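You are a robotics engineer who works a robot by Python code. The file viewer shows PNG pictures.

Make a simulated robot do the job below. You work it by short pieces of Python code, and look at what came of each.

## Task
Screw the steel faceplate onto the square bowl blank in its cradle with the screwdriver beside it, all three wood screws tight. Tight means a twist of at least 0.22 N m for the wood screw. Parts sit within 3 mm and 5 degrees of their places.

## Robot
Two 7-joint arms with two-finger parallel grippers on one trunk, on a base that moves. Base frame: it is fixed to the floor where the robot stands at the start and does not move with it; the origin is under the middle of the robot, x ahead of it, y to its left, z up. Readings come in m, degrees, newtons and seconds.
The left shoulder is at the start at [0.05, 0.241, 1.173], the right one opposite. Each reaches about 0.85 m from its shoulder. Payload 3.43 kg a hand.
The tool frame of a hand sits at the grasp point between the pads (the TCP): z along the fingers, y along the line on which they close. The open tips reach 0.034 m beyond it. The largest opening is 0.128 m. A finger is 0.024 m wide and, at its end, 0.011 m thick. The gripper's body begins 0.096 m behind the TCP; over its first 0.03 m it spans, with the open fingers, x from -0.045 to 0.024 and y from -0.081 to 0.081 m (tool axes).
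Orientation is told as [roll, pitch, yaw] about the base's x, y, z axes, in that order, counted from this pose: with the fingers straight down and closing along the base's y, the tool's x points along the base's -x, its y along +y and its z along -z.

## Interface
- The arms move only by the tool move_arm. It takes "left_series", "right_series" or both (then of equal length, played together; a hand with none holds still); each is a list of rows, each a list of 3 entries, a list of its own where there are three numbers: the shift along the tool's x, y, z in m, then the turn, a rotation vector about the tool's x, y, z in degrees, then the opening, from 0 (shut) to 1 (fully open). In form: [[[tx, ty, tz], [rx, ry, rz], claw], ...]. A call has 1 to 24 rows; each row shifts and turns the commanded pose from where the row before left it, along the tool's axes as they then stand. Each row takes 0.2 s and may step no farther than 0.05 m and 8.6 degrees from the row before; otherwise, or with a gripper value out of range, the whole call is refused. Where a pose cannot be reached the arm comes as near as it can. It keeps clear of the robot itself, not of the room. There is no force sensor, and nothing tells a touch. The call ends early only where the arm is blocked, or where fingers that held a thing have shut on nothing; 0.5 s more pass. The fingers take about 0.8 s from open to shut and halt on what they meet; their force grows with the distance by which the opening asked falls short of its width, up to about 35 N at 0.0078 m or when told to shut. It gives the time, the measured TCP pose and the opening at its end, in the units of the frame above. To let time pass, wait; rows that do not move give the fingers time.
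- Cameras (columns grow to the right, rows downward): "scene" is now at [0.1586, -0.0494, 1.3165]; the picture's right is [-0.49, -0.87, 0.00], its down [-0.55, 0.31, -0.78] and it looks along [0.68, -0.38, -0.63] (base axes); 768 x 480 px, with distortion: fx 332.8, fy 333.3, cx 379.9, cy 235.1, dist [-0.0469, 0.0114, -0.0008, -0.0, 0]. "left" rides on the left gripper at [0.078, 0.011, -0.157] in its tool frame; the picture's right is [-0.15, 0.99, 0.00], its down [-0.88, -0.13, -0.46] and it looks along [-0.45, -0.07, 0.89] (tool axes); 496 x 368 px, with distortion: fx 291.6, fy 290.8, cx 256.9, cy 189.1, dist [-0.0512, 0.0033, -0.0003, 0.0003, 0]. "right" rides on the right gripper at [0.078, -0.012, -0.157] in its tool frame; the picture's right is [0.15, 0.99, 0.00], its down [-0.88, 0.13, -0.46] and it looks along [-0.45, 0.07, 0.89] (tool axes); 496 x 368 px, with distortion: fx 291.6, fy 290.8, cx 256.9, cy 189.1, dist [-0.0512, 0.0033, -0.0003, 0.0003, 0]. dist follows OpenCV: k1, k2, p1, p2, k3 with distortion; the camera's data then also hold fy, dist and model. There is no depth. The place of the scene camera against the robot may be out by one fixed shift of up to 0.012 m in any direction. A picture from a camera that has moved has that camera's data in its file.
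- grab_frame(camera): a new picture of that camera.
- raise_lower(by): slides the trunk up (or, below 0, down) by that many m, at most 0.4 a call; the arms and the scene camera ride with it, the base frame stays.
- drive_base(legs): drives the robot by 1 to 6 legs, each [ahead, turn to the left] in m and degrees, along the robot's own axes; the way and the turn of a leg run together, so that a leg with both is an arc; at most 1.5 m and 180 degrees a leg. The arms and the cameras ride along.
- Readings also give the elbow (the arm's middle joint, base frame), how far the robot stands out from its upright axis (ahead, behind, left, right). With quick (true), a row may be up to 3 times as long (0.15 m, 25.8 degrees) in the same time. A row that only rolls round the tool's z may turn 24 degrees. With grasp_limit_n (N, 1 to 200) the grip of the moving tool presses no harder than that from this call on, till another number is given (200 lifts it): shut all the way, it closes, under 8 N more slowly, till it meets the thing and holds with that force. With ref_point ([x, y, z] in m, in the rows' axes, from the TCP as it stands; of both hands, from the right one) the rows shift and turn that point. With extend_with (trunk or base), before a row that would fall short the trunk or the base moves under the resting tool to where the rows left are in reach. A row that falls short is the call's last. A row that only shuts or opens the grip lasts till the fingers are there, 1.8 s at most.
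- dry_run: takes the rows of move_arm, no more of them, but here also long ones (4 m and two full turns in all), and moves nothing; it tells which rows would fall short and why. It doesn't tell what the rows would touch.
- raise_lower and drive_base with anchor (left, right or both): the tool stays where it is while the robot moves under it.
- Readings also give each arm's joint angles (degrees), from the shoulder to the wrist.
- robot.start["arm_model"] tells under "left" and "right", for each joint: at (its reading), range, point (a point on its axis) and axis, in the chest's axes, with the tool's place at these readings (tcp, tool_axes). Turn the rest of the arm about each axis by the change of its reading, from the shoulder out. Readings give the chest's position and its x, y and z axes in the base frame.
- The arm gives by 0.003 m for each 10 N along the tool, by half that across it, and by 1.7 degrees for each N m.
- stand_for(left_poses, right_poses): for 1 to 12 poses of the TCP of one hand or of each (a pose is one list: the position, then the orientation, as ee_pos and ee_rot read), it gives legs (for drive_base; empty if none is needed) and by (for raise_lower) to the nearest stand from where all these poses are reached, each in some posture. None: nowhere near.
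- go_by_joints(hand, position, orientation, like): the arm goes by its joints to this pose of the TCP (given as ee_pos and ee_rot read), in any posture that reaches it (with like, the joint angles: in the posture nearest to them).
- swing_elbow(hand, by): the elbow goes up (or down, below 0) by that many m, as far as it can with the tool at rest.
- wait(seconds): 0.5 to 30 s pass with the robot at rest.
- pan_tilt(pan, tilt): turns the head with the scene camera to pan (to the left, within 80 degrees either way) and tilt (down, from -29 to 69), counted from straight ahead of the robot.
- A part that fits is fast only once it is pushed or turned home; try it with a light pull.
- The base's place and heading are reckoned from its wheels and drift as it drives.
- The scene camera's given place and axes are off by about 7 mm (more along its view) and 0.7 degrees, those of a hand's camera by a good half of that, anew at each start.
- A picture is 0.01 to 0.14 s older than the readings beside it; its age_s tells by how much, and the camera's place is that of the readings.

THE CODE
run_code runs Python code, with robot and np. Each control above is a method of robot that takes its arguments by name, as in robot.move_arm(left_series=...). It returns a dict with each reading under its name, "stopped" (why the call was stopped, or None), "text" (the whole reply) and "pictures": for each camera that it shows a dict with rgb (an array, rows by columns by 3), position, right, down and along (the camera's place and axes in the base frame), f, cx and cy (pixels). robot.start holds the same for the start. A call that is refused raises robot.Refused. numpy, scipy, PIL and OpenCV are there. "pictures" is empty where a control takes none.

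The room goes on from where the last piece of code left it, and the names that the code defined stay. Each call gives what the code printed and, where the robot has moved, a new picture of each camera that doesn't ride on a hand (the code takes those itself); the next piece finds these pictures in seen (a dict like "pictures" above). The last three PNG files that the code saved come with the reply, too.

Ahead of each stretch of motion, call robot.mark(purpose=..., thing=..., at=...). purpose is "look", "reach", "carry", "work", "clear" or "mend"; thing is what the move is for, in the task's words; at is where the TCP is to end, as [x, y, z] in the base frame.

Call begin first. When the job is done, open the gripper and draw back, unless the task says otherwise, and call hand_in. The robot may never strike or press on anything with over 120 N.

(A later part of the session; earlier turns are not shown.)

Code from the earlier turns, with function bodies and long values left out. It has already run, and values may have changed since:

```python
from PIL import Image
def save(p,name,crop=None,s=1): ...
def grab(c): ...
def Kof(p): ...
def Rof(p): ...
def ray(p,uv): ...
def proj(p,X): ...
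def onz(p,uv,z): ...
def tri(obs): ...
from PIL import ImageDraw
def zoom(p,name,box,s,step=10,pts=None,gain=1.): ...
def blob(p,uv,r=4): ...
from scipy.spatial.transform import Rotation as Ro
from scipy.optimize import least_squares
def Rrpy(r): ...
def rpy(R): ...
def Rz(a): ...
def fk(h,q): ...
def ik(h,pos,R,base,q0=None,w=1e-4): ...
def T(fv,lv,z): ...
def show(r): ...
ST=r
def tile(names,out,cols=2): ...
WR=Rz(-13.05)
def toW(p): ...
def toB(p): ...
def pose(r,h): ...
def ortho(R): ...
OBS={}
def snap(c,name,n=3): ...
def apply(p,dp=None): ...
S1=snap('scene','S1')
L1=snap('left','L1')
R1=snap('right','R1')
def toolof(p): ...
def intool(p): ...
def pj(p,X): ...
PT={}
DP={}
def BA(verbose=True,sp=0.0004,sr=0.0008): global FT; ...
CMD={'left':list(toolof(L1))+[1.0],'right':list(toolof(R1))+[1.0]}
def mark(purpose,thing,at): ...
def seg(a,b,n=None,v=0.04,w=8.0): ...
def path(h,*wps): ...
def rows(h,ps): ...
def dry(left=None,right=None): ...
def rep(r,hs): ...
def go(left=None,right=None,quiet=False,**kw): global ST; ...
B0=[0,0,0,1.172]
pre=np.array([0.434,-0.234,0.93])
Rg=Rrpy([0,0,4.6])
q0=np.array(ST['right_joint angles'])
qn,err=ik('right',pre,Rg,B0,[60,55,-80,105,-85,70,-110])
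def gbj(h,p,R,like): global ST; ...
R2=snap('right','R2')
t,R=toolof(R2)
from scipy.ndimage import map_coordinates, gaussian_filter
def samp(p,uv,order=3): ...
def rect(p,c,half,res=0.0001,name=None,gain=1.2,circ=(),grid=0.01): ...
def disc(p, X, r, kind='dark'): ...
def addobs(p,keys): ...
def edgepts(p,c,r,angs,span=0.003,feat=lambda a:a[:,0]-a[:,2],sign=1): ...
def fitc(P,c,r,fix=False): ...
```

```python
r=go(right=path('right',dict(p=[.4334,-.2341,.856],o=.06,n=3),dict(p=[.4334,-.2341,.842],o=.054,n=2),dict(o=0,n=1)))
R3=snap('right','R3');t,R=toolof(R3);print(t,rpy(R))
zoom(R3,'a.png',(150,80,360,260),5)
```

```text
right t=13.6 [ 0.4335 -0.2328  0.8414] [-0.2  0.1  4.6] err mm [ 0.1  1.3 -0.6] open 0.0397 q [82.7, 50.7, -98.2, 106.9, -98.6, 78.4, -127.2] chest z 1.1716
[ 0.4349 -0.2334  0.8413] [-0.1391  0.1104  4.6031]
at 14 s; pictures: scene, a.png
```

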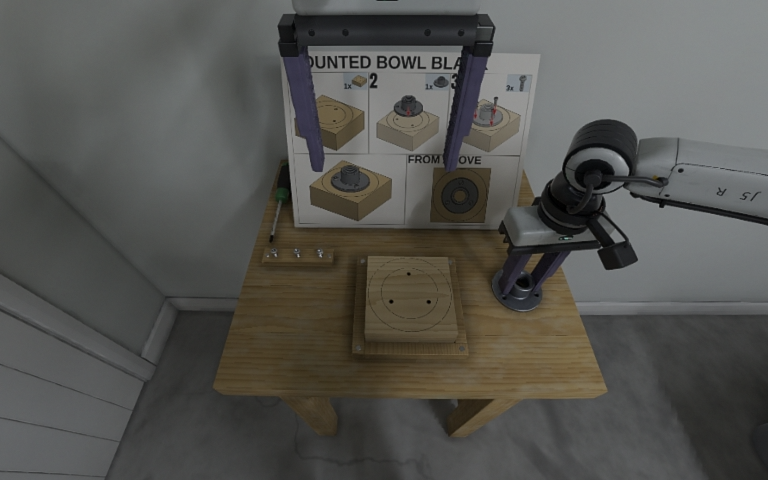

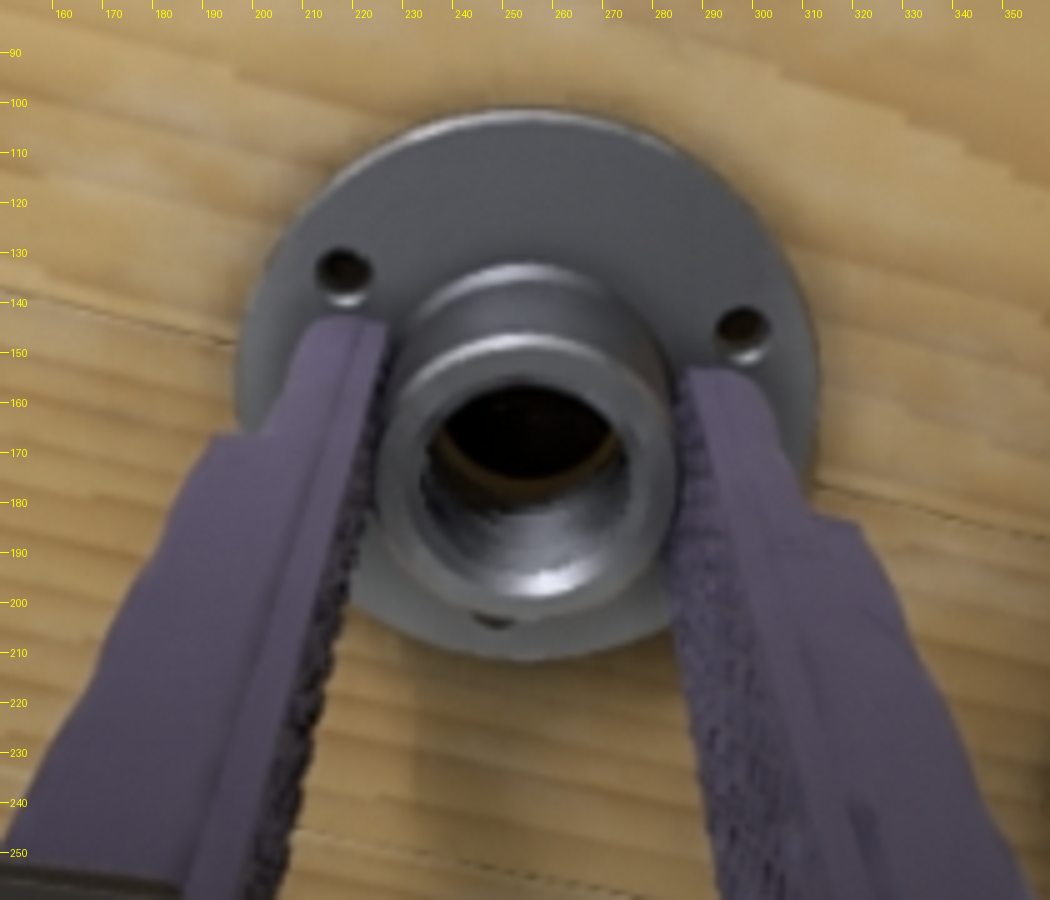

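```python
for uv,y in[((540,54),-.2602)]:
    o,d=ray(S1,uv);print('board top',o+d*(y-o[1])/d[1])
print('board bottom left',onz(S1,(294,226.5),.803))
BC=(PT['hL']+PT['hR']+PT['hF'])/3
ang=np.mean([(np.degrees(np.arctan2(*(PT[k]-BC)[[1,0]]))-a) for k,a in(('hF',0),('hL',120),('hR',-120))]);print(BC,ang)
Rp=Rrpy([0,0,ang])
mark('carry','steel faceplate',[BC[0],BC[1],.892])
pr=path('right',dict(p=[.4334,-.234,.875],n=2),dict(p=[.431,-.22,.905],n=2),dict(p=[.427,-.19,.916],n=2),dict(p=[.407,-.065,.914],R=Rp,n=5),dict(p=[BC[0]-.0008,BC[1]-.0006,.899],n=2))
pl=path('left',dict(p=[.465,.12,1.06],R=Rrpy([0,0,0]),o=.08,n=4),dict(p=[.49,.17,1.0],o=.05,n=3),dict(p=[.4996,.1804,.91],o=.026,n=4))
r=go(left=pl,right=pr)
R4=snap('right','R4');L2=snap('left','L2')
for p in(R4,L2): t,R=toolof(p);print(t,rpy(R))
zoom(R4,'a.png',(100,0,420,270),4,step=20,pts=pj(R4,np.array(list(PT.values()))))
zoom(L2,'b.png',(0,0,400,290),3,step=20,pts=pj(L2,np.array(list(PT.values()))))
```

```text
board top [ 0.7064 -0.2602  1.0649]
board bottom left [0.5717 0.1599 0.803 ]
[ 0.4051 -0.0469  0.848 ] -1.3178936939355943
left t=16.6 [0.5013 0.1811 0.909 ] [ 0.1 -0.1 -0.3] err mm [ 1.7  0.7 -1. ] open 0.0257 q [95.2, 36.5, -102.1, 91.6, 93.8, -80.8, 54.1] chest z 1.1723
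right t=16.6 [ 0.4052 -0.0472  0.898 ] [-0.1  0.3 -1. ] err mm [ 1.   0.3 -1. ] open 0.0397 q [87.8, 22.3, -94.4, 104.2, -93.1, 85.5, -96.9] chest z 1.1723
[ 0.406  -0.0487  0.8983] [-0.0299  0.1176 -1.0632]
[0.5014 0.1806 0.9094] [ 0.0314 -0.133  -0.1756]
at 17 s; pictures: scene, a.png, b.png
```

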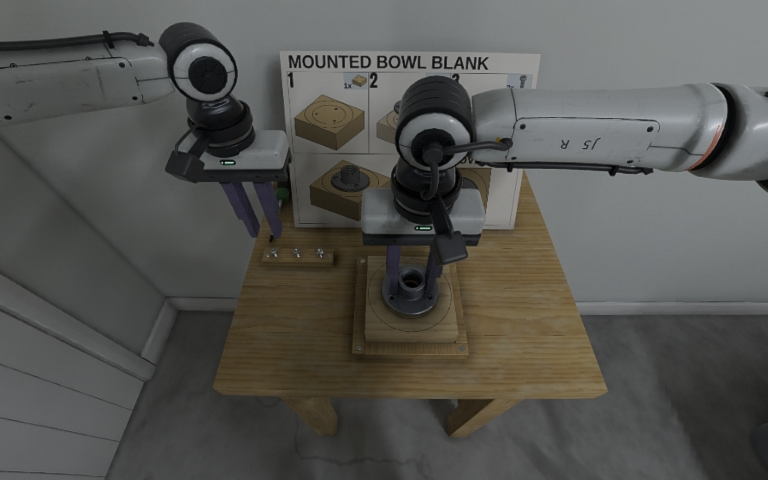

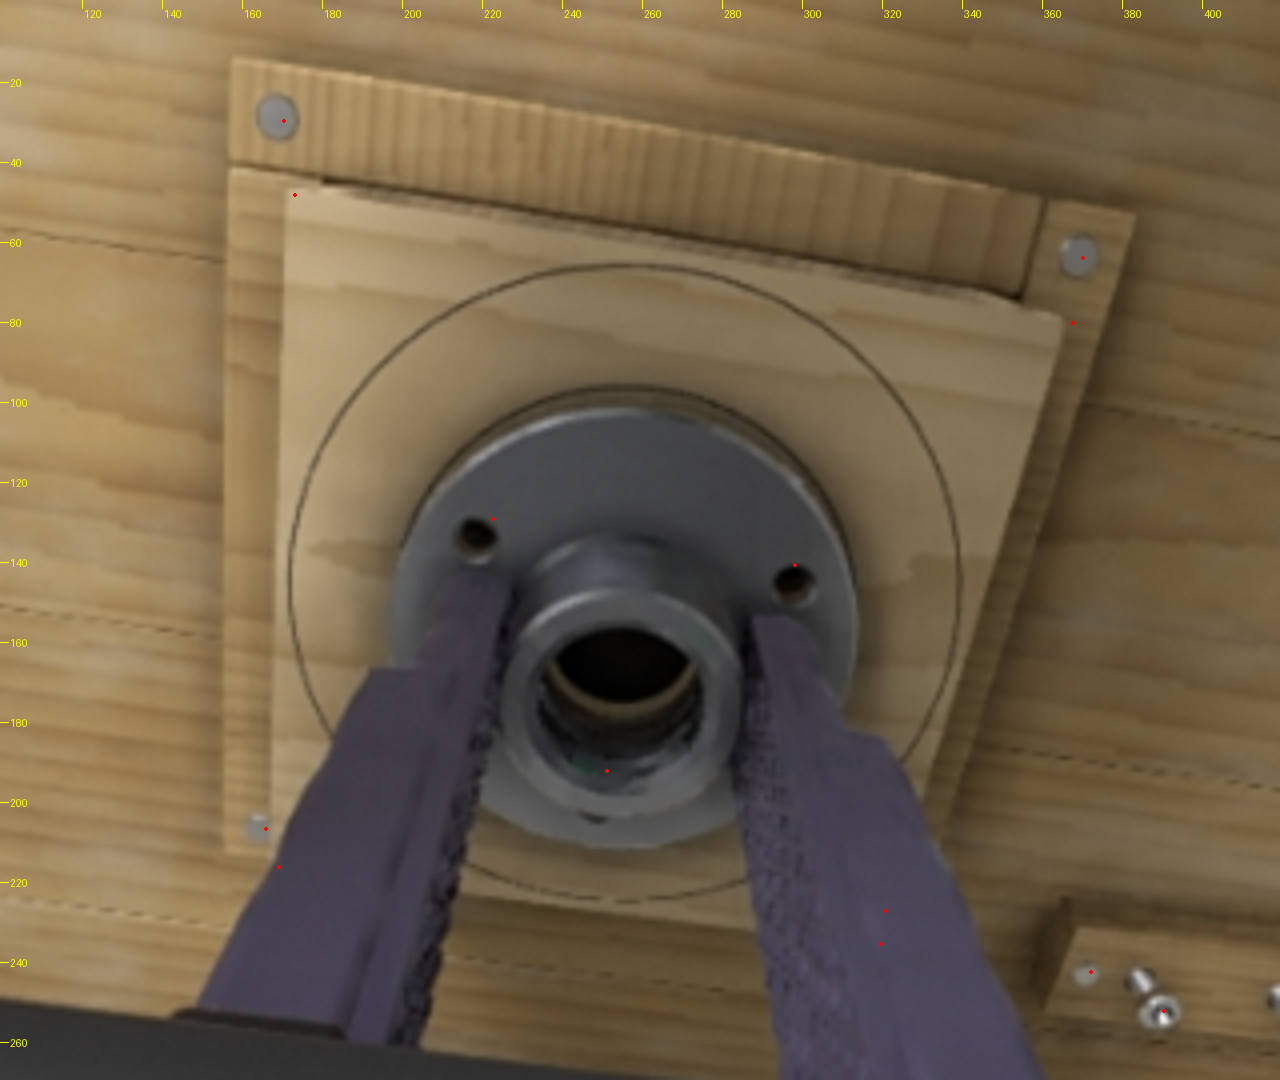

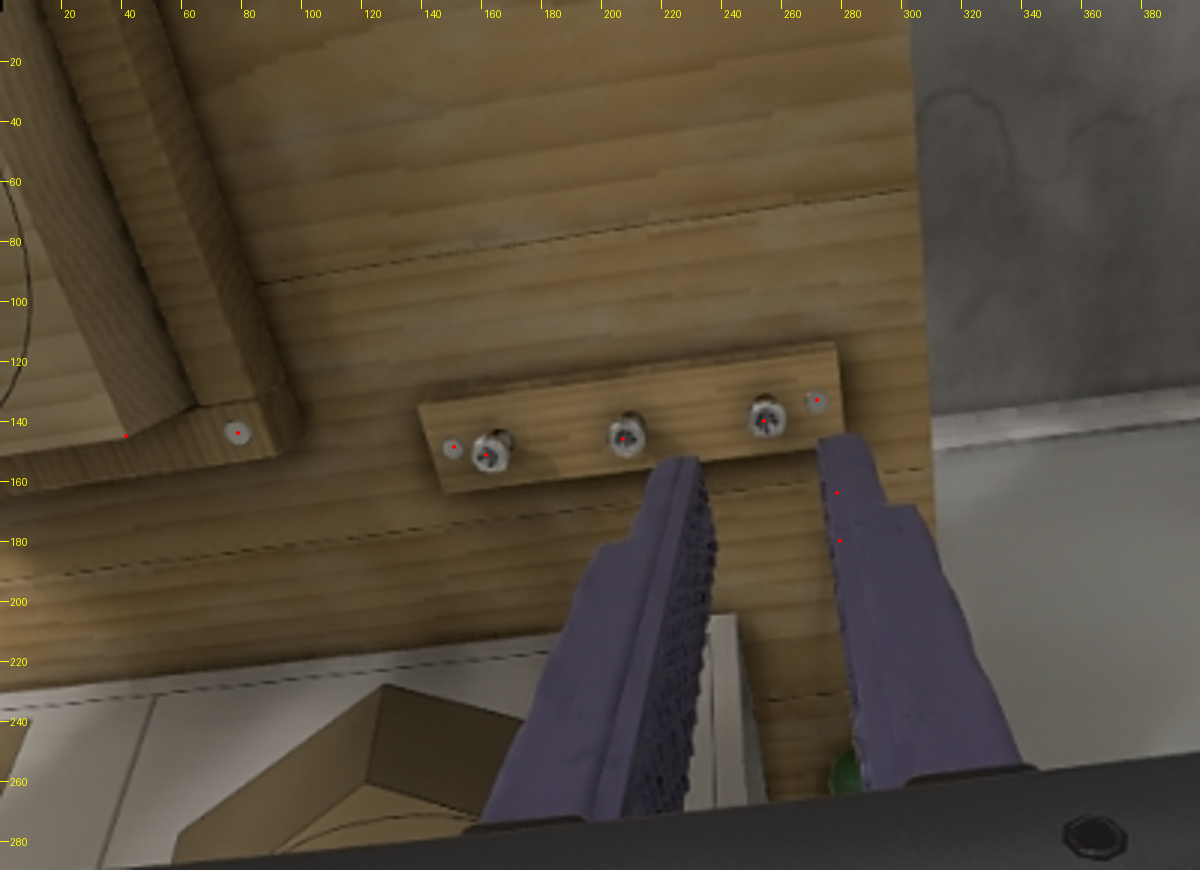

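```python
addobs(R4,['nNR','nNL','mR']);addobs(L2,['nFL','mR'])
OBS['R4'].update(cNR=(171,46.3),cNL=(365.7,78.5))
OBS['L2'].update(mL=(271.7,133),cFL=(41.5,145.2))
BA(sp=0.0007)
for p in(R4,L1,R1,S1):
    P_=edgepts(p,BC,.0615,[a for a in range(0,360,6) if not(25<a<80 or 280<a<335)],feat=lambda a:-np.cumsum(a.mean(1)-250),sign=1) if 0 else None
def ringpts(p,c,r,angs,span=.003):
    s=np.linspace(-span,span,61);an=np.radians(np.array(angs,float));dirs=np.stack([np.cos(an),np.sin(an),0*an],1)
    X=np.array(c)+dirs[:,None,:]*(r+s)[None,:,None];v=samp(p,pj(p,X.reshape(-1,3))).mean(1).reshape(len(an),-1)
    g=np.median(v,1,keepdims=True)-v;w=np.clip(g-0.5*g.max(1,keepdims=True),0,None)+1e-12
    return np.array(c)+dirs*(r+(w*s).sum(1)/w.sum(1))[:,None]
BC=(PT['hL']+PT['hR']+PT['hF'])/3
ang=np.mean([(np.degrees(np.arctan2(*(PT[k]-BC)[[1,0]]))-a) for k,a in(('hF',0),('hL',120),('hR',-120))]);print(BC,ang)
for p in(R4,L1,R1,S1): print(p['name'],fitc(ringpts(p,BC,.0615,[a for a in range(0,360,4) if not(25<a<80 or 280<a<335)]),BC,.0615))
def tool2(p):
    t,R=toolof(p);dp=DP.get(p['name'],np.zeros(6));Q=Ro.from_rotvec(dp[3:]).as_matrix();return p['t0']+dp[:3]+Q@(t-p['t0']),Q@R
print(tool2(R4)[0],tool2(L2)[0],tool2(R2)[0])
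zp=PT['pL'][2]+(.899-.842)
c=[BC[0],BC[1],zp]
print(fitc(edgepts(R4,c,.042,[a for a in range(0,360,4) if not(28<a<90 or 270<a<332 or 120<a<240)]),c,.042))
rect(R4,c,.05,name='a.png',gain=2,circ=[(PT[k][:2],.0036) for k in('hL','hR','hF')]+[(BC[:2],.042)])
zoom(L2,'b.png',(140,120,290,170),9,gain=1.6)
```

```text
S1 (0.21, {}, array([ 0. ,  0. , -0. , -0. , -0. , -0.1]))
L1 (0.19, {'mR': [0.7, 0.5]}, array([-0. , -0. , -0.2,  0.1,  0.1, -0. ]))
R1 (0.24, {}, array([ 0.1,  0.3,  0.3,  0.1, -0.2, -0.5]))
R2 (0.08, {}, array([-0.1, -0.8,  0.2, -0.1, -0.1,  0.2]))
R4 (0.23, {}, array([ 0.3,  0.7, -0.6, -0. ,  0.2,  0.6]))
L2 (0.27, {}, array([-0.3, -0.2,  0.3, -0. ,  0.1, -0.2]))
left [-0.1  0.2  0.3  0.2 -0.1 -0.  -0.1 -0.3]
right [ 0.  -0.1 -0.  -0.1 -0.  -0.1 -0.   0.3]
{'scene': array([-0.0015, -0.0034,  0.0041,  0.0012,  0.0106,  0.0059]), 'left': array([ 0.0015,  0.0007,  0.0059,  0.0024,  0.002 , -0.0032]), 'right': array([ 0.0017,  0.0004,  0.0025, -0.0009,  0.0014, -0.004 ])} [0.0114 0.0338]
bR [ 0.5626 -0.2609  0.8029]; blk [0.5491 0.1973 0.8055]; cFL [0.471  0.0156 0.8477]; cFR [ 0.4685 -0.1134  0.8476]; cNL [0.3413 0.0186 0.8476]; cNR [ 0.3389 -0.1109  0.8476]; hF [ 0.4367 -0.0483  0.8475]; hL [ 0.3898 -0.0194  0.8476]; hR [ 0.3884 -0.0748  0.8478]; hub [ 0.4335 -0.235   0.827 ]; mL [0.5008 0.1957 0.8089]; mR [0.5    0.087  0.8087]; nFL [0.4816 0.0255 0.8178]; nFR [ 0.4785 -0.1245  0.8177]; nNL [0.3319 0.0288 0.8177]; nNR [ 0.3286 -0.1206  0.8177]; pF [ 0.466  -0.2315  0.8046]; pL [ 0.4156 -0.2079  0.8046]; pR [ 0.4199 -0.2633  0.8047]; s1 [0.5    0.1801 0.8244]; s2 [0.4993 0.14   0.8244]; s3 [0.4981 0.1    0.8244]; tip [0.5336 0.1983 0.8028]; 
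[ 0.405  -0.0475  0.8476] -1.3901167155900358
R4 (array([ 0.4051, -0.0474,  0.0622]), np.float64(0.0702234365016173))
L1 (array([ 0.4052, -0.0473,  0.0623]), np.float64(0.08406379448966037))
R1 (array([ 0.4051, -0.0472,  0.062 ]), np.float64(0.15323309398074594))
S1 (array([ 0.4048, -0.0475,  0.062 ]), np.float64(0.23104896361728772))
[ 0.4062 -0.0479  0.8977] [0.5011 0.1804 0.9097] [ 0.4351 -0.2335  0.9202]
(array([ 0.4045, -0.0479,  0.0414]), np.float64(0.11738098189139484))
at 17 s; pictures: a.png, b.png
```

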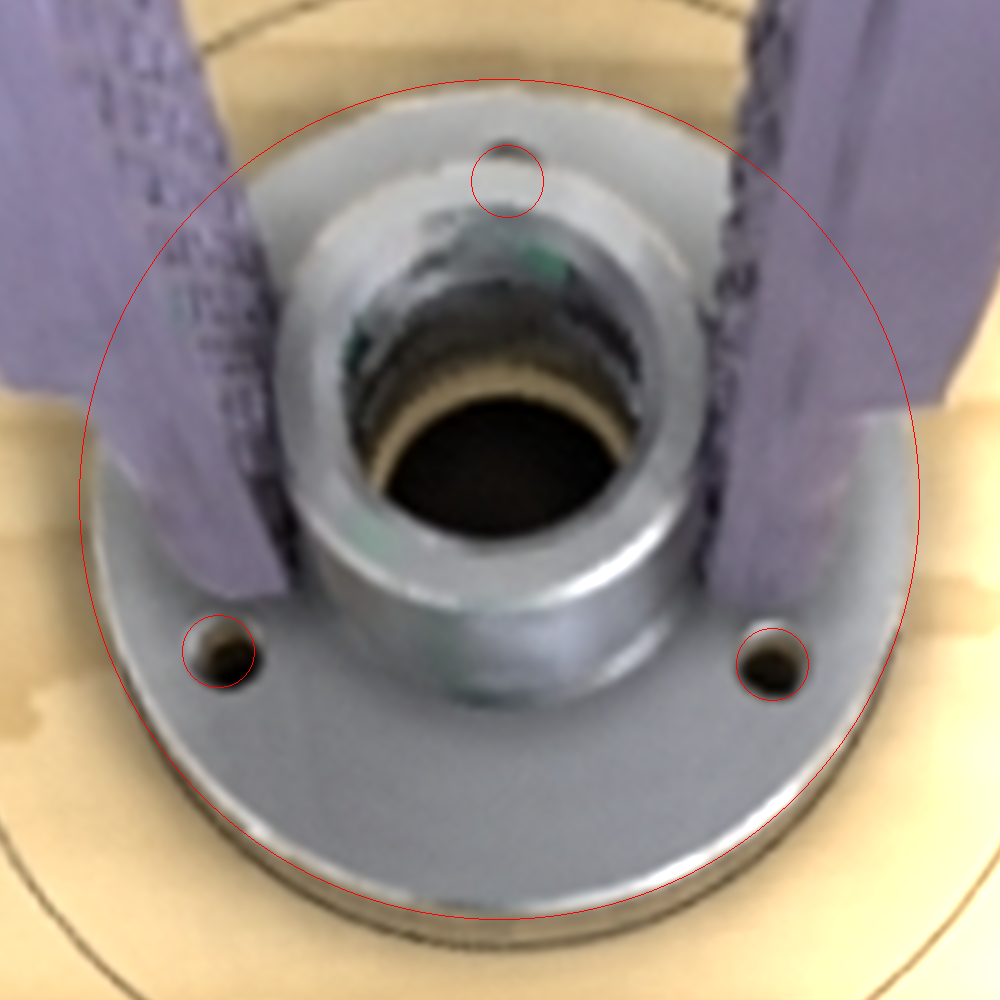

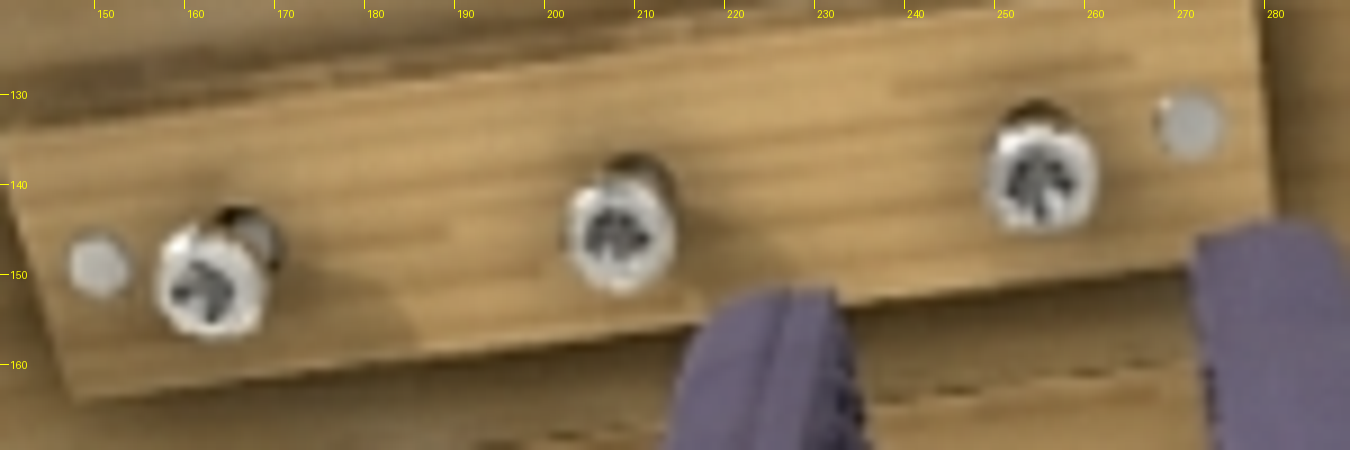

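```python
OBS['L2'].update(mR=(150.4,148.9),mL=(271.8,133.4),s1=(255.1,139.4),s2=(208.4,145.4),s3=(163,150.9))
OBS['R4'].update(mR=disc(R4,onz(R4,(371,243),.811),.0028,'grey'),s3=(389.3,252.4))
BA(False,sp=0.0007)
p=CMD['right'][0]+[.0003,.0003,0];p[2]=.8922
r=go(right=path('right',dict(p=p,R=Rrpy([0,0,-1.65]),n=2)))
R5=snap('right','R5');addobs(R5,['nNR','nNL']);BA(sp=0.0007)
BC=(PT['hL']+PT['hR']+PT['hF'])/3
print(BC,fitc(ringpts(R5,BC,.062,[a for a in range(0,360,4) if not(25<a<80 or 280<a<335)]),BC,.062))
c=[BC[0],BC[1],BC[2]+.006]
print(fitc(edgepts(R5,c,.042,[a for a in range(0,360,4) if not(28<a<90 or 270<a<332 or 120<a<240)]),c,.042))
rect(R5,c,.05,name='a.png',gain=2,circ=[(PT[k][:2],.0036) for k in('hL','hR','hF')]+[(BC[:2],.041)])
print(tool2(R5)[0])
```

```text
right t=17.5 [ 0.4048 -0.0476  0.8925] [-0.1  0.2 -1.6] err mm [ 0.2 -0.4  0.3] open 0.0397 q [87.2, 22.1, -94.8, 104.0, -93.8, 85.0, -96.5] chest z 1.1723
S1 (0.21, {}, array([ 0. ,  0. , -0. , -0. , -0. , -0.1]))
L1 (0.13, {}, array([-0.2, -0. ,  0.1,  0.1,  0.1, -0.2]))
R1 (0.19, {'cNR': [0.7, -0.3]}, array([ 0.1,  0.1,  0.1,  0.1, -0.1, -0.4]))
R2 (0.07, {}, array([-0.1, -0.4,  0.2, -0. , -0.1,  0.2]))
R4 (0.21, {}, array([ 0.2,  1. , -0.4,  0.1,  0.2,  0.4]))
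L2 (0.15, {}, array([-0. , -0.3, -0. , -0.1,  0. , -0. ]))
R5 (0.02, {}, array([-0.1, -0.2,  0.1, -0.1,  0. ,  0.1]))
left [-0.1  0.1  0.3  0.2 -0.1 -0.  -0.  -0.3]
right [ 0.  -0.1 -0.  -0.1 -0.  -0.1 -0.1  0.2]
{'scene': array([-0.0008, -0.0028,  0.0038,  0.0029,  0.0087,  0.0076]), 'left': array([ 0.001 ,  0.0008,  0.006 ,  0.0027,  0.0042, -0.003 ]), 'right': array([ 0.0011,  0.0002,  0.0025, -0.0019,  0.0037, -0.0038])} [0.0114 0.0338]
bR [ 0.5626 -0.2603  0.8032]; blk [0.5482 0.1972 0.8079]; cFL [0.4711 0.0163 0.8481]; cFR [ 0.4683 -0.113   0.8481]; cNL [0.3412 0.0189 0.8481]; cNR [ 0.3388 -0.1105  0.8481]; hF [ 0.4366 -0.0478  0.848 ]; hL [ 0.3896 -0.019   0.8481]; hR [ 0.3883 -0.0744  0.8482]; hub [ 0.4335 -0.2345  0.8269]; mL [0.5001 0.1955 0.8122]; mR [0.4979 0.0857 0.8123]; nFL [0.4818 0.026  0.8179]; nFR [ 0.4784 -0.124   0.8179]; nNL [0.3318 0.0293 0.8179]; nNR [ 0.3286 -0.1202  0.8179]; pF [ 0.4661 -0.2309  0.8046]; pL [ 0.4156 -0.2074  0.8045]; pR [ 0.4199 -0.2628  0.8046]; s1 [0.4999 0.1808 0.8245]; s2 [0.4991 0.1408 0.8245]; s3 [0.4982 0.1008 0.8245]; tip [0.5327 0.1981 0.8051]; 
[ 0.4049 -0.0471  0.8481] (array([ 0.405 , -0.0471,  0.0622]), np.float64(0.055937060649980525))
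(array([ 0.4051, -0.047 ,  0.042 ]), np.float64(0.1197560293050709))
[ 0.4063 -0.0472  0.8919]
at 17 s; pictures: scene, a.png
```

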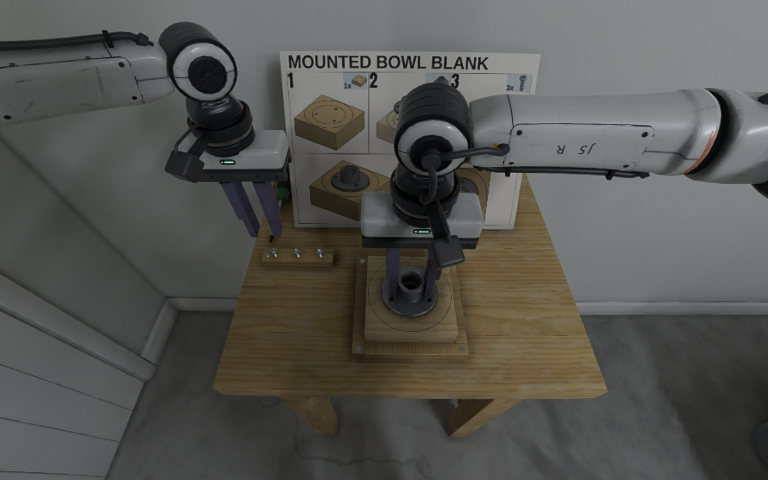

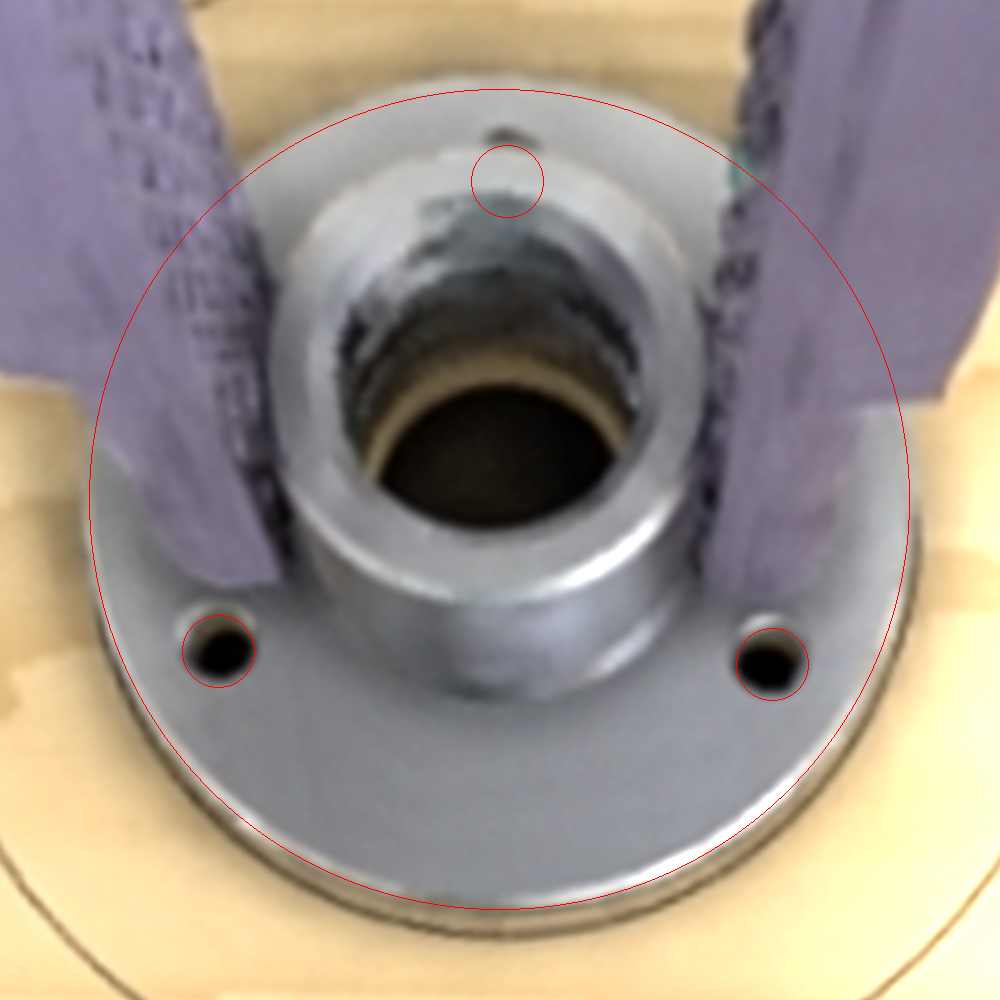

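```python
S2=snap('scene','S2',8);apply(S2,DP['S1']);print(S2['t0']-S1['t0'])
print('ring',fitc(ringpts(L1,BC,.0425,range(0,360,4)),BC,.0425))
def silfit(p,c,zb,angs,th=None):
    E=edgepts(p,[c[0],c[1],zb+.005],.042,angs,span=.004);uv=pj(p,E)
    O=p['position'];D=E-O
    def rs(x,th):
        out=[]
        for z in(zb,zb+th):
            Q=O+D*((z-O[2])/D[:,2])[:,None];out.append(np.hypot(Q[:,0]-x[0],Q[:,1]-x[1])-x[2])
        return np.min(out,0)*1e3
    return rs
fs=[silfit(p,[.434,-.2335],.7981,range(0,360,4)) for p in(R2,R1,L1,S1)]
s=least_squares(lambda x:np.concatenate([f_(x[:3],x[3]) for f_ in fs]),[.434,-.2335,.041,.007],loss='cauchy',f_scale=.2);print(s.x,np.median(abs(s.fun)))
PR,TH=s.x[2:]
for p,an in((R5,[a for a in range(0,360,3) if not(28<a<90 or 270<a<332)]),(S2,range(100,262,3))):
    f_=silfit(p,BC,BC[2],an);s=least_squares(lambda x:f_([x[0],x[1],PR],TH),BC[:2],loss='cauchy',f_scale=.2);print(p['name'],(s.x-BC[:2])*1e3,np.median(abs(s.fun)))
cc=[(PT[k][:2],.004) for k in('hL','hR','hF')]+[(BC[:2],.041)]
rect(S2,BC+[0,0,.008],.05,.00015,name='a1.png',gain=2,circ=cc);rect(R5,BC+[0,0,.008],.05,.00015,name='a2.png',gain=2,circ=cc)
rect(S2,BC,.05,.00015,name='a3.png',gain=2,circ=cc[3:]);rect(R5,BC,.05,.00015,name='a4.png',gain=2,circ=cc[3:])
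tile(['a1.png','a2.png','a3.png','a4.png'],'a.png')
```

```text
[ 0.0002 -0.0001 -0.0006]
ring (array([ 0.4051, -0.047 ,  0.0427]), np.float64(0.11798073797076453))
[ 0.4342 -0.2336  0.0413  0.0061] 0.21096994504515507
R5 [0.8725 0.3276] 0.23468063314350043
S2 [ 1.9569 -0.8295] 0.2372332806731929
at 17 s; pictures: a.png
```

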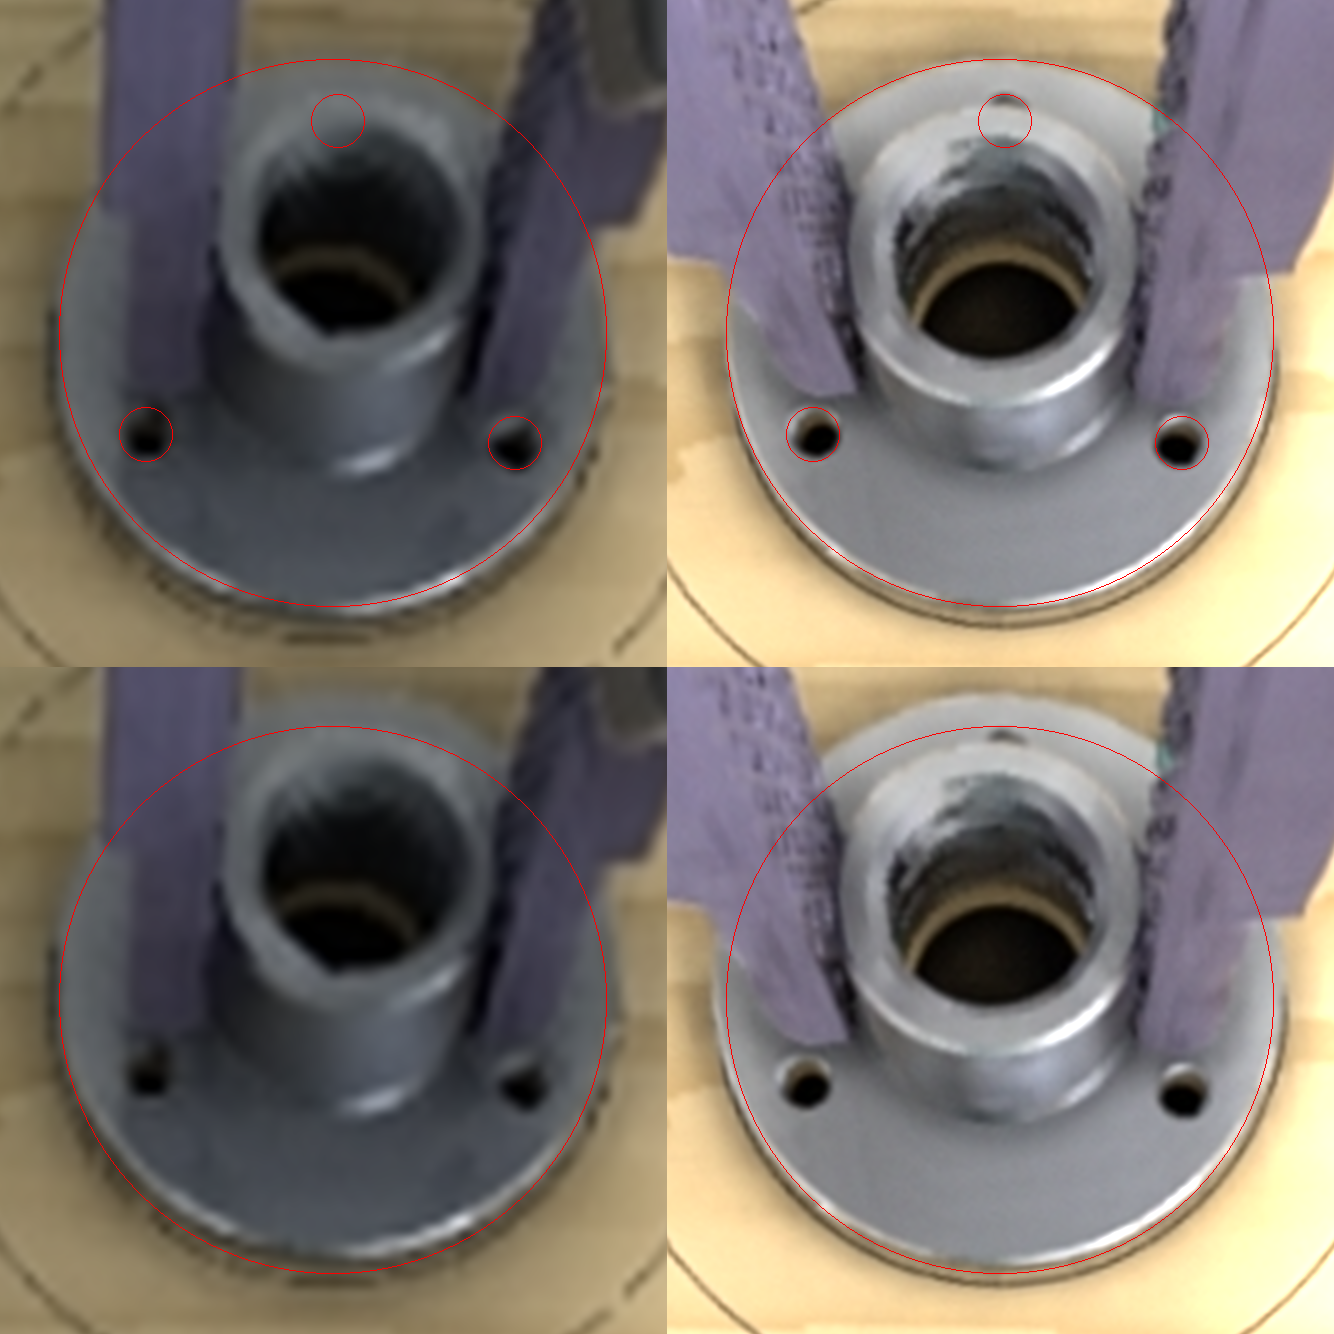

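```python
def hp(a): g=a.mean(2);g=g-gaussian_filter(g,6);return g/g.std()
for pa,pb,c in((L1,R2,(.35,-.24)),(S1,R2,(.35,-.24)),(S1,L1,(.38,.13)),(L1,R1,(.35,-.24))):
    zs=np.arange(.792,.804,.0005);sc=[(hp(rect(pa,[*c,z],.035,.001))*hp(rect(pb,[*c,z],.035,.001))).mean() for z in zs];print(pa['name'],pb['name'],zs[np.argmax(sc)],max(sc))
pc=np.array([.4342,-.2336]);cc=[(pc+.032*np.array([np.cos(a),np.sin(a)]),.004) for a in np.radians([4.6,124.6,244.6])]+[(pc,.0413)]
for i,p in enumerate((L1,S1,R1,R2)): rect(p,[*pc,.8061],.05,.00015,name='a%d.png'%i,gain=1.7,circ=cc)
tile(['a%d.png'%i for i in range(4)],'a.png')
```

```text
L1 R2 0.7984999999999993 0.8189832043950799
S1 R2 0.7964999999999995 0.7387727515290096
S1 L1 0.7974999999999994 0.8405573750774235
L1 R1 0.7969999999999995 0.9176837494060964
at 17 s; pictures: a.png
```

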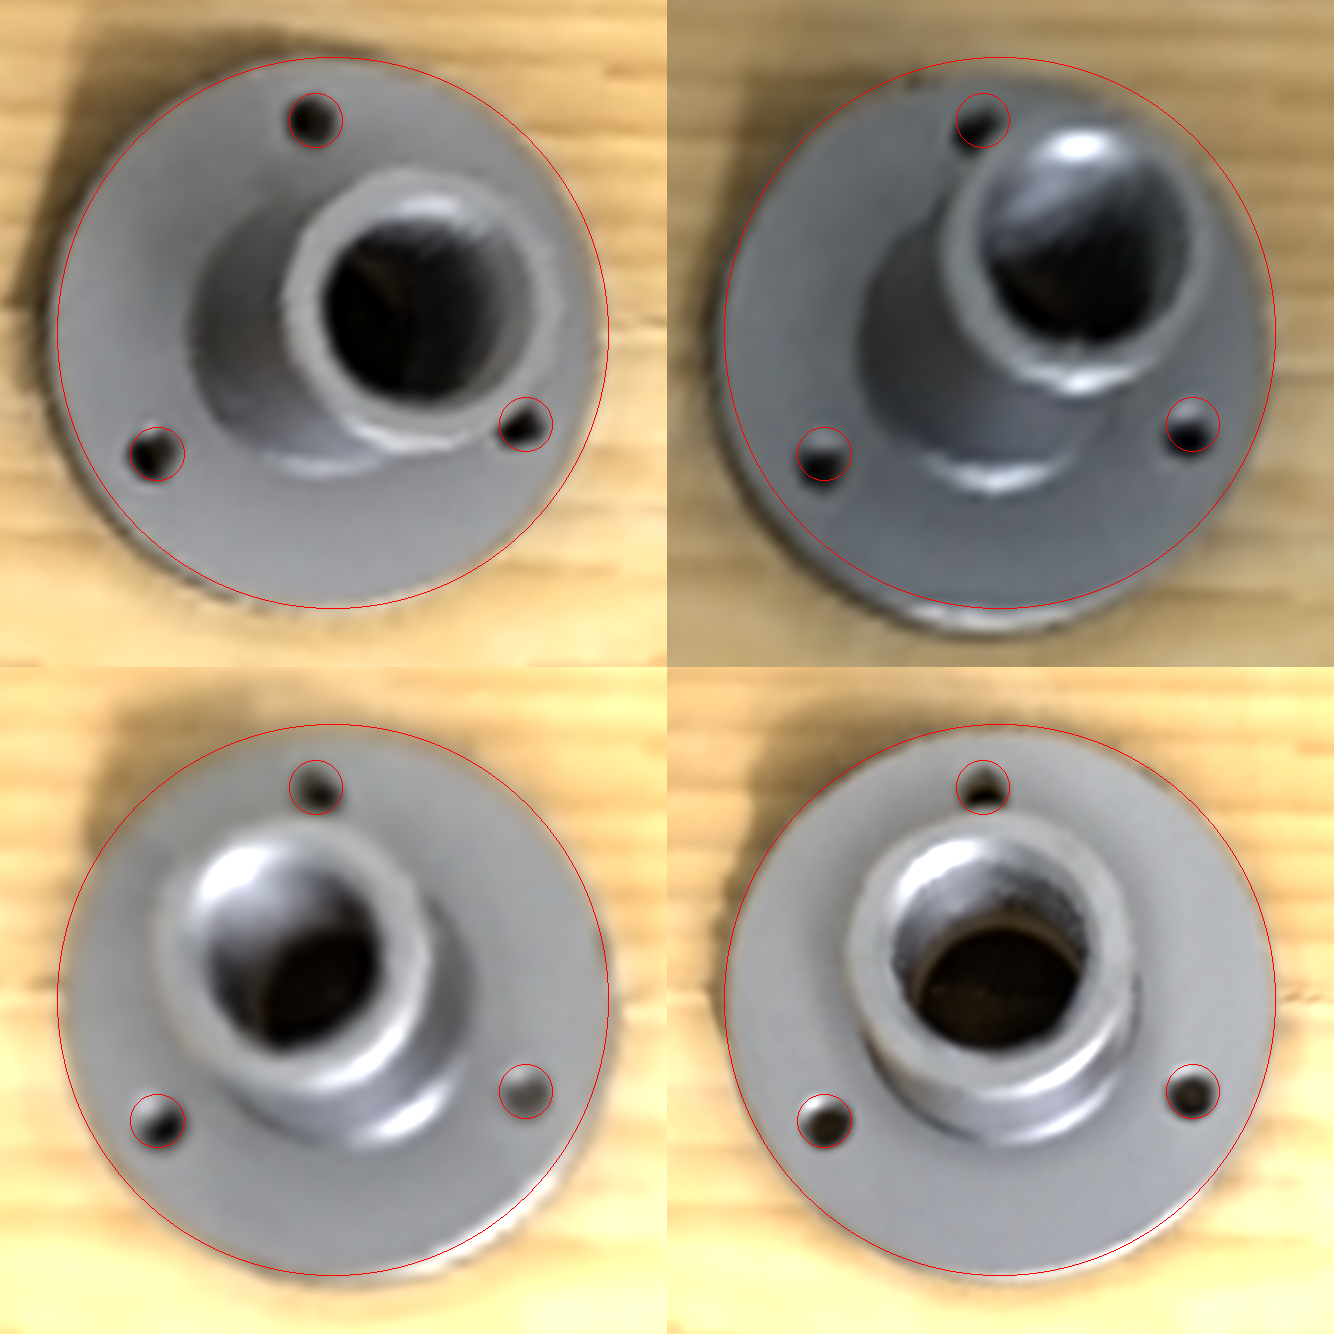

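```python
p=CMD['right'][0]+[-.0006,-.00025,0]
r=go(right=path('right',dict(p=p,n=1),dict(p=p-[0,0,.0004],n=1)))
def platecheck(name):
    P_=snap('right',name);addobs(P_,['nNR','nNL']);BA(False,sp=0.0007);BC=(PT['hL']+PT['hR']+PT['hF'])/3
    f_=silfit(P_,BC,BC[2],[a for a in range(0,360,3) if not(28<a<90 or 270<a<332)]);s=least_squares(lambda x:f_([x[0],x[1],PR],TH),BC[:2],loss='cauchy',f_scale=.2);print((s.x-BC[:2])*1e3)
    rect(P_,BC+[0,0,.0062],.05,name='a.png',gain=2,circ=[(PT[k][:2],.004) for k in('hL','hR','hF')]+[(BC[:2],.0413)]);return np.linalg.norm(s.x-BC[:2])
if platecheck('R6')<.0006:
    mark('clear','steel faceplate',[.405,-.225,.96])
    r=go(right=path('right',dict(o=.056,n=1),dict(p=p+[0,0,.03],n=2),dict(p=[.405,-.075,.95],R=Rrpy([6,0,-1]),n=2),dict(p=[.405,-.225,.96],R=Rrpy([48,0,0]),n=6)))
    R7=snap('right','R7');addobs(R7,['nNR','nFR']);BA(False,sp=.0007)
    rect(R7,BC+[0,0,.0062],.05,name='b.png',gain=1.6,circ=[(PT[k][:2],.004) for k in('hL','hR','hF')]+[(BC[:2],.0413)])
    zoom(R7,'c.png',(0,0,496,300),3,step=20,pts=pj(R7,np.array(list(PT.values()))))
```

```text
right t=18.0 [ 0.4049 -0.0464  0.893 ] [-0.1  0.2 -1.4] err mm [1.  1.1 1.2] open 0.0397 q [87.2, 22.1, -94.8, 104.1, -93.8, 85.0, -96.3] chest z 1.1723
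[-0.0888  0.4061]
right t=21.1 [ 0.4056 -0.2249  0.9607] [48.2 -0.3  0.1] err mm [0.6 0.1 0.7] open 0.0556 q [68.3, 76.2, -75.3, 107.7, -51.7, 64.0, -161.9] chest z 1.1727
at 21 s; pictures: scene, a.png, b.png, c.png
```

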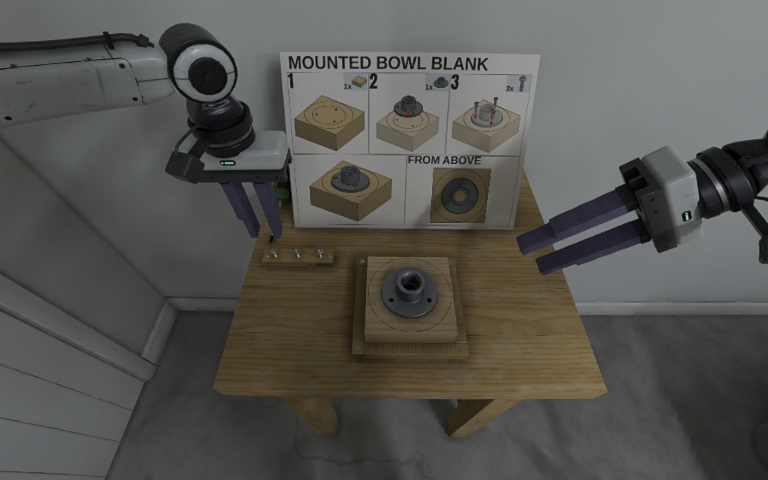

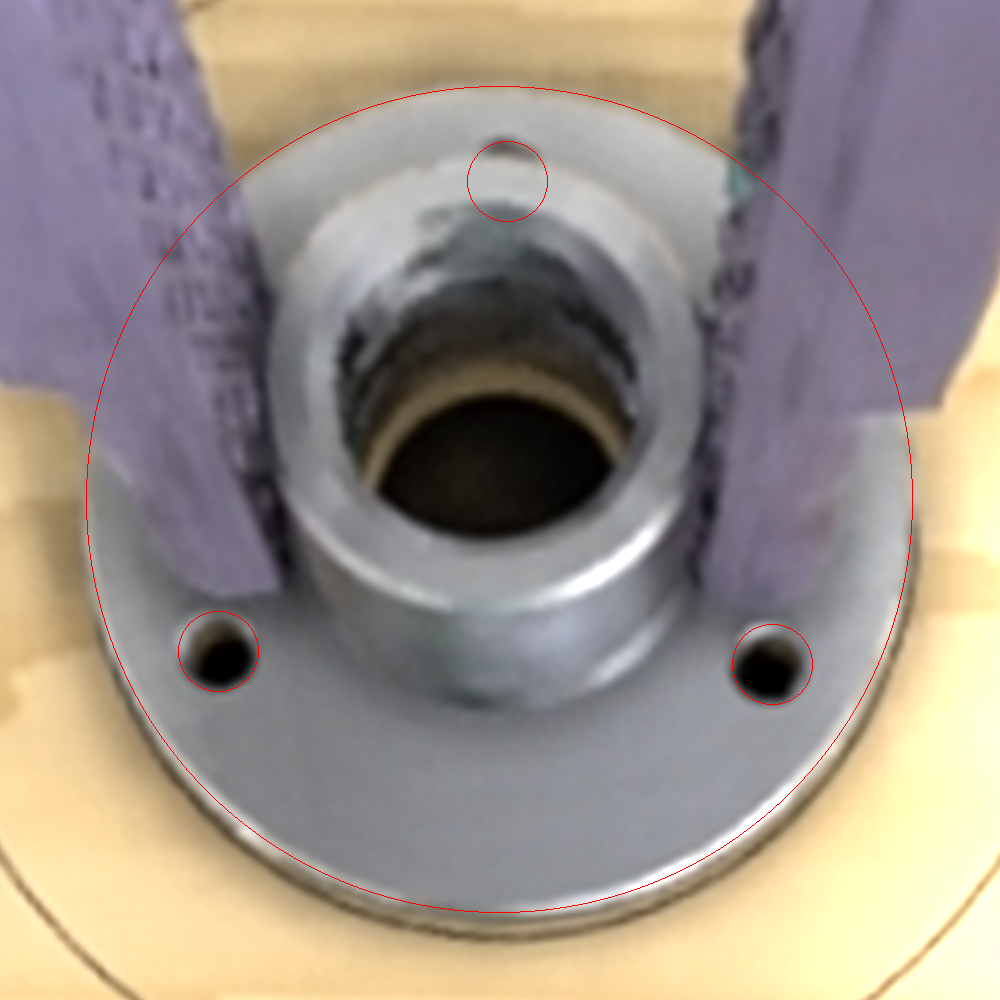

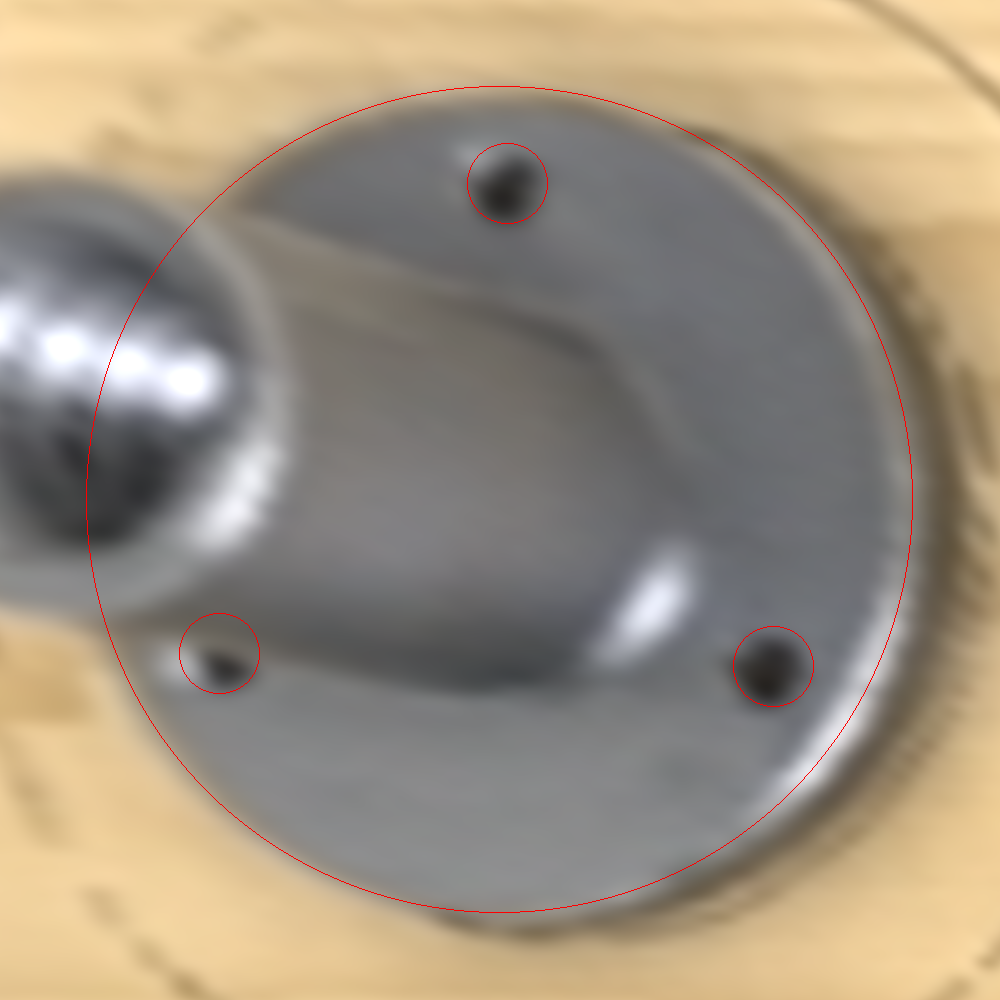

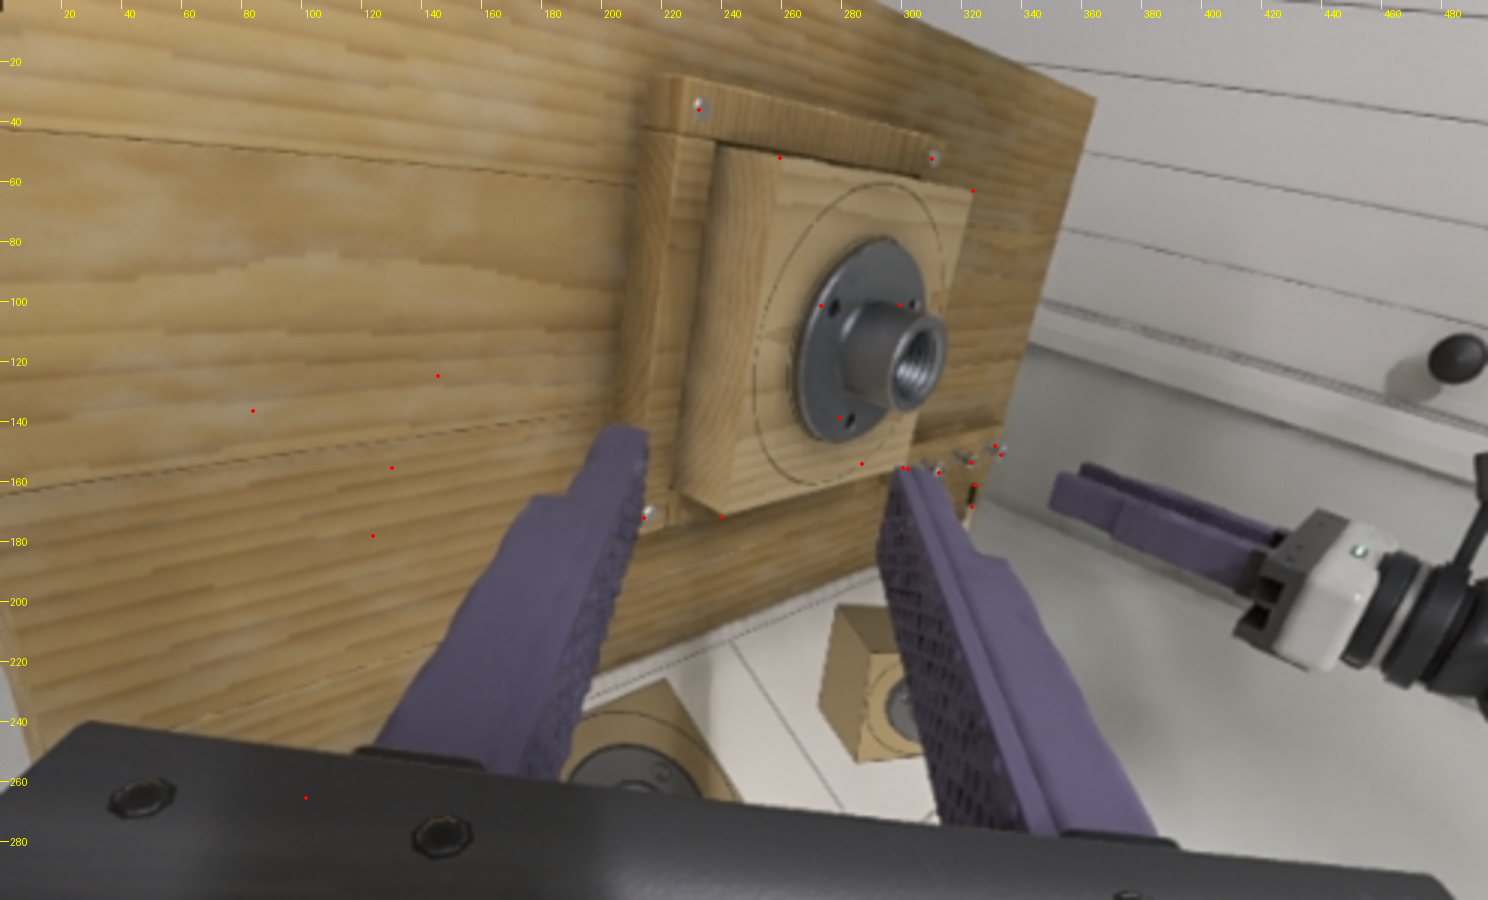

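```python
OBS['R7']={'nNR':(233,35.5),'nNL':(310.7,52),'cFR':(240,171),'cNL':(324.3,63)}
BA(False,sp=.0007);BC=(PT['hL']+PT['hR']+PT['hF'])/3
offL=tool2(L2)[0]-CMD['left'][0];print(offL,PT['s1'])
g=np.array([PT['s1'][0]-.004,PT['s1'][1],.853])-offL
mark('reach','first wood screw',g)
r=go(left=path('left',dict(p=g+[0,0,.012],n=2),dict(p=g,o=.022,n=2)))
L3=snap('left','L3');print(toolof(L3)[0])
zoom(L3,'a1.png',(215,130,295,200),8,gain=1.7,pts=pj(intool(L3),np.array([[-.004,0,.0285]])))
uv=pj(intool(L3),np.array([[-.004,0,.0285]]))[0];print(uv)
```

```text
[ 0.0016 -0.     -0.0007] [0.4996 0.1809 0.8246]
left t=22.4 [0.4945 0.1809 0.8531] [ 0.1  0.  -0.3] err mm [ 0.5  0.1 -0.6] open 0.0215 q [90.1, 35.9, -105.3, 91.3, 89.6, -74.9, 55.2] chest z 1.1726
[0.495  0.1792 0.8522]
[255.4575 172.6977]
at 22 s; pictures: scene, a1.png
```

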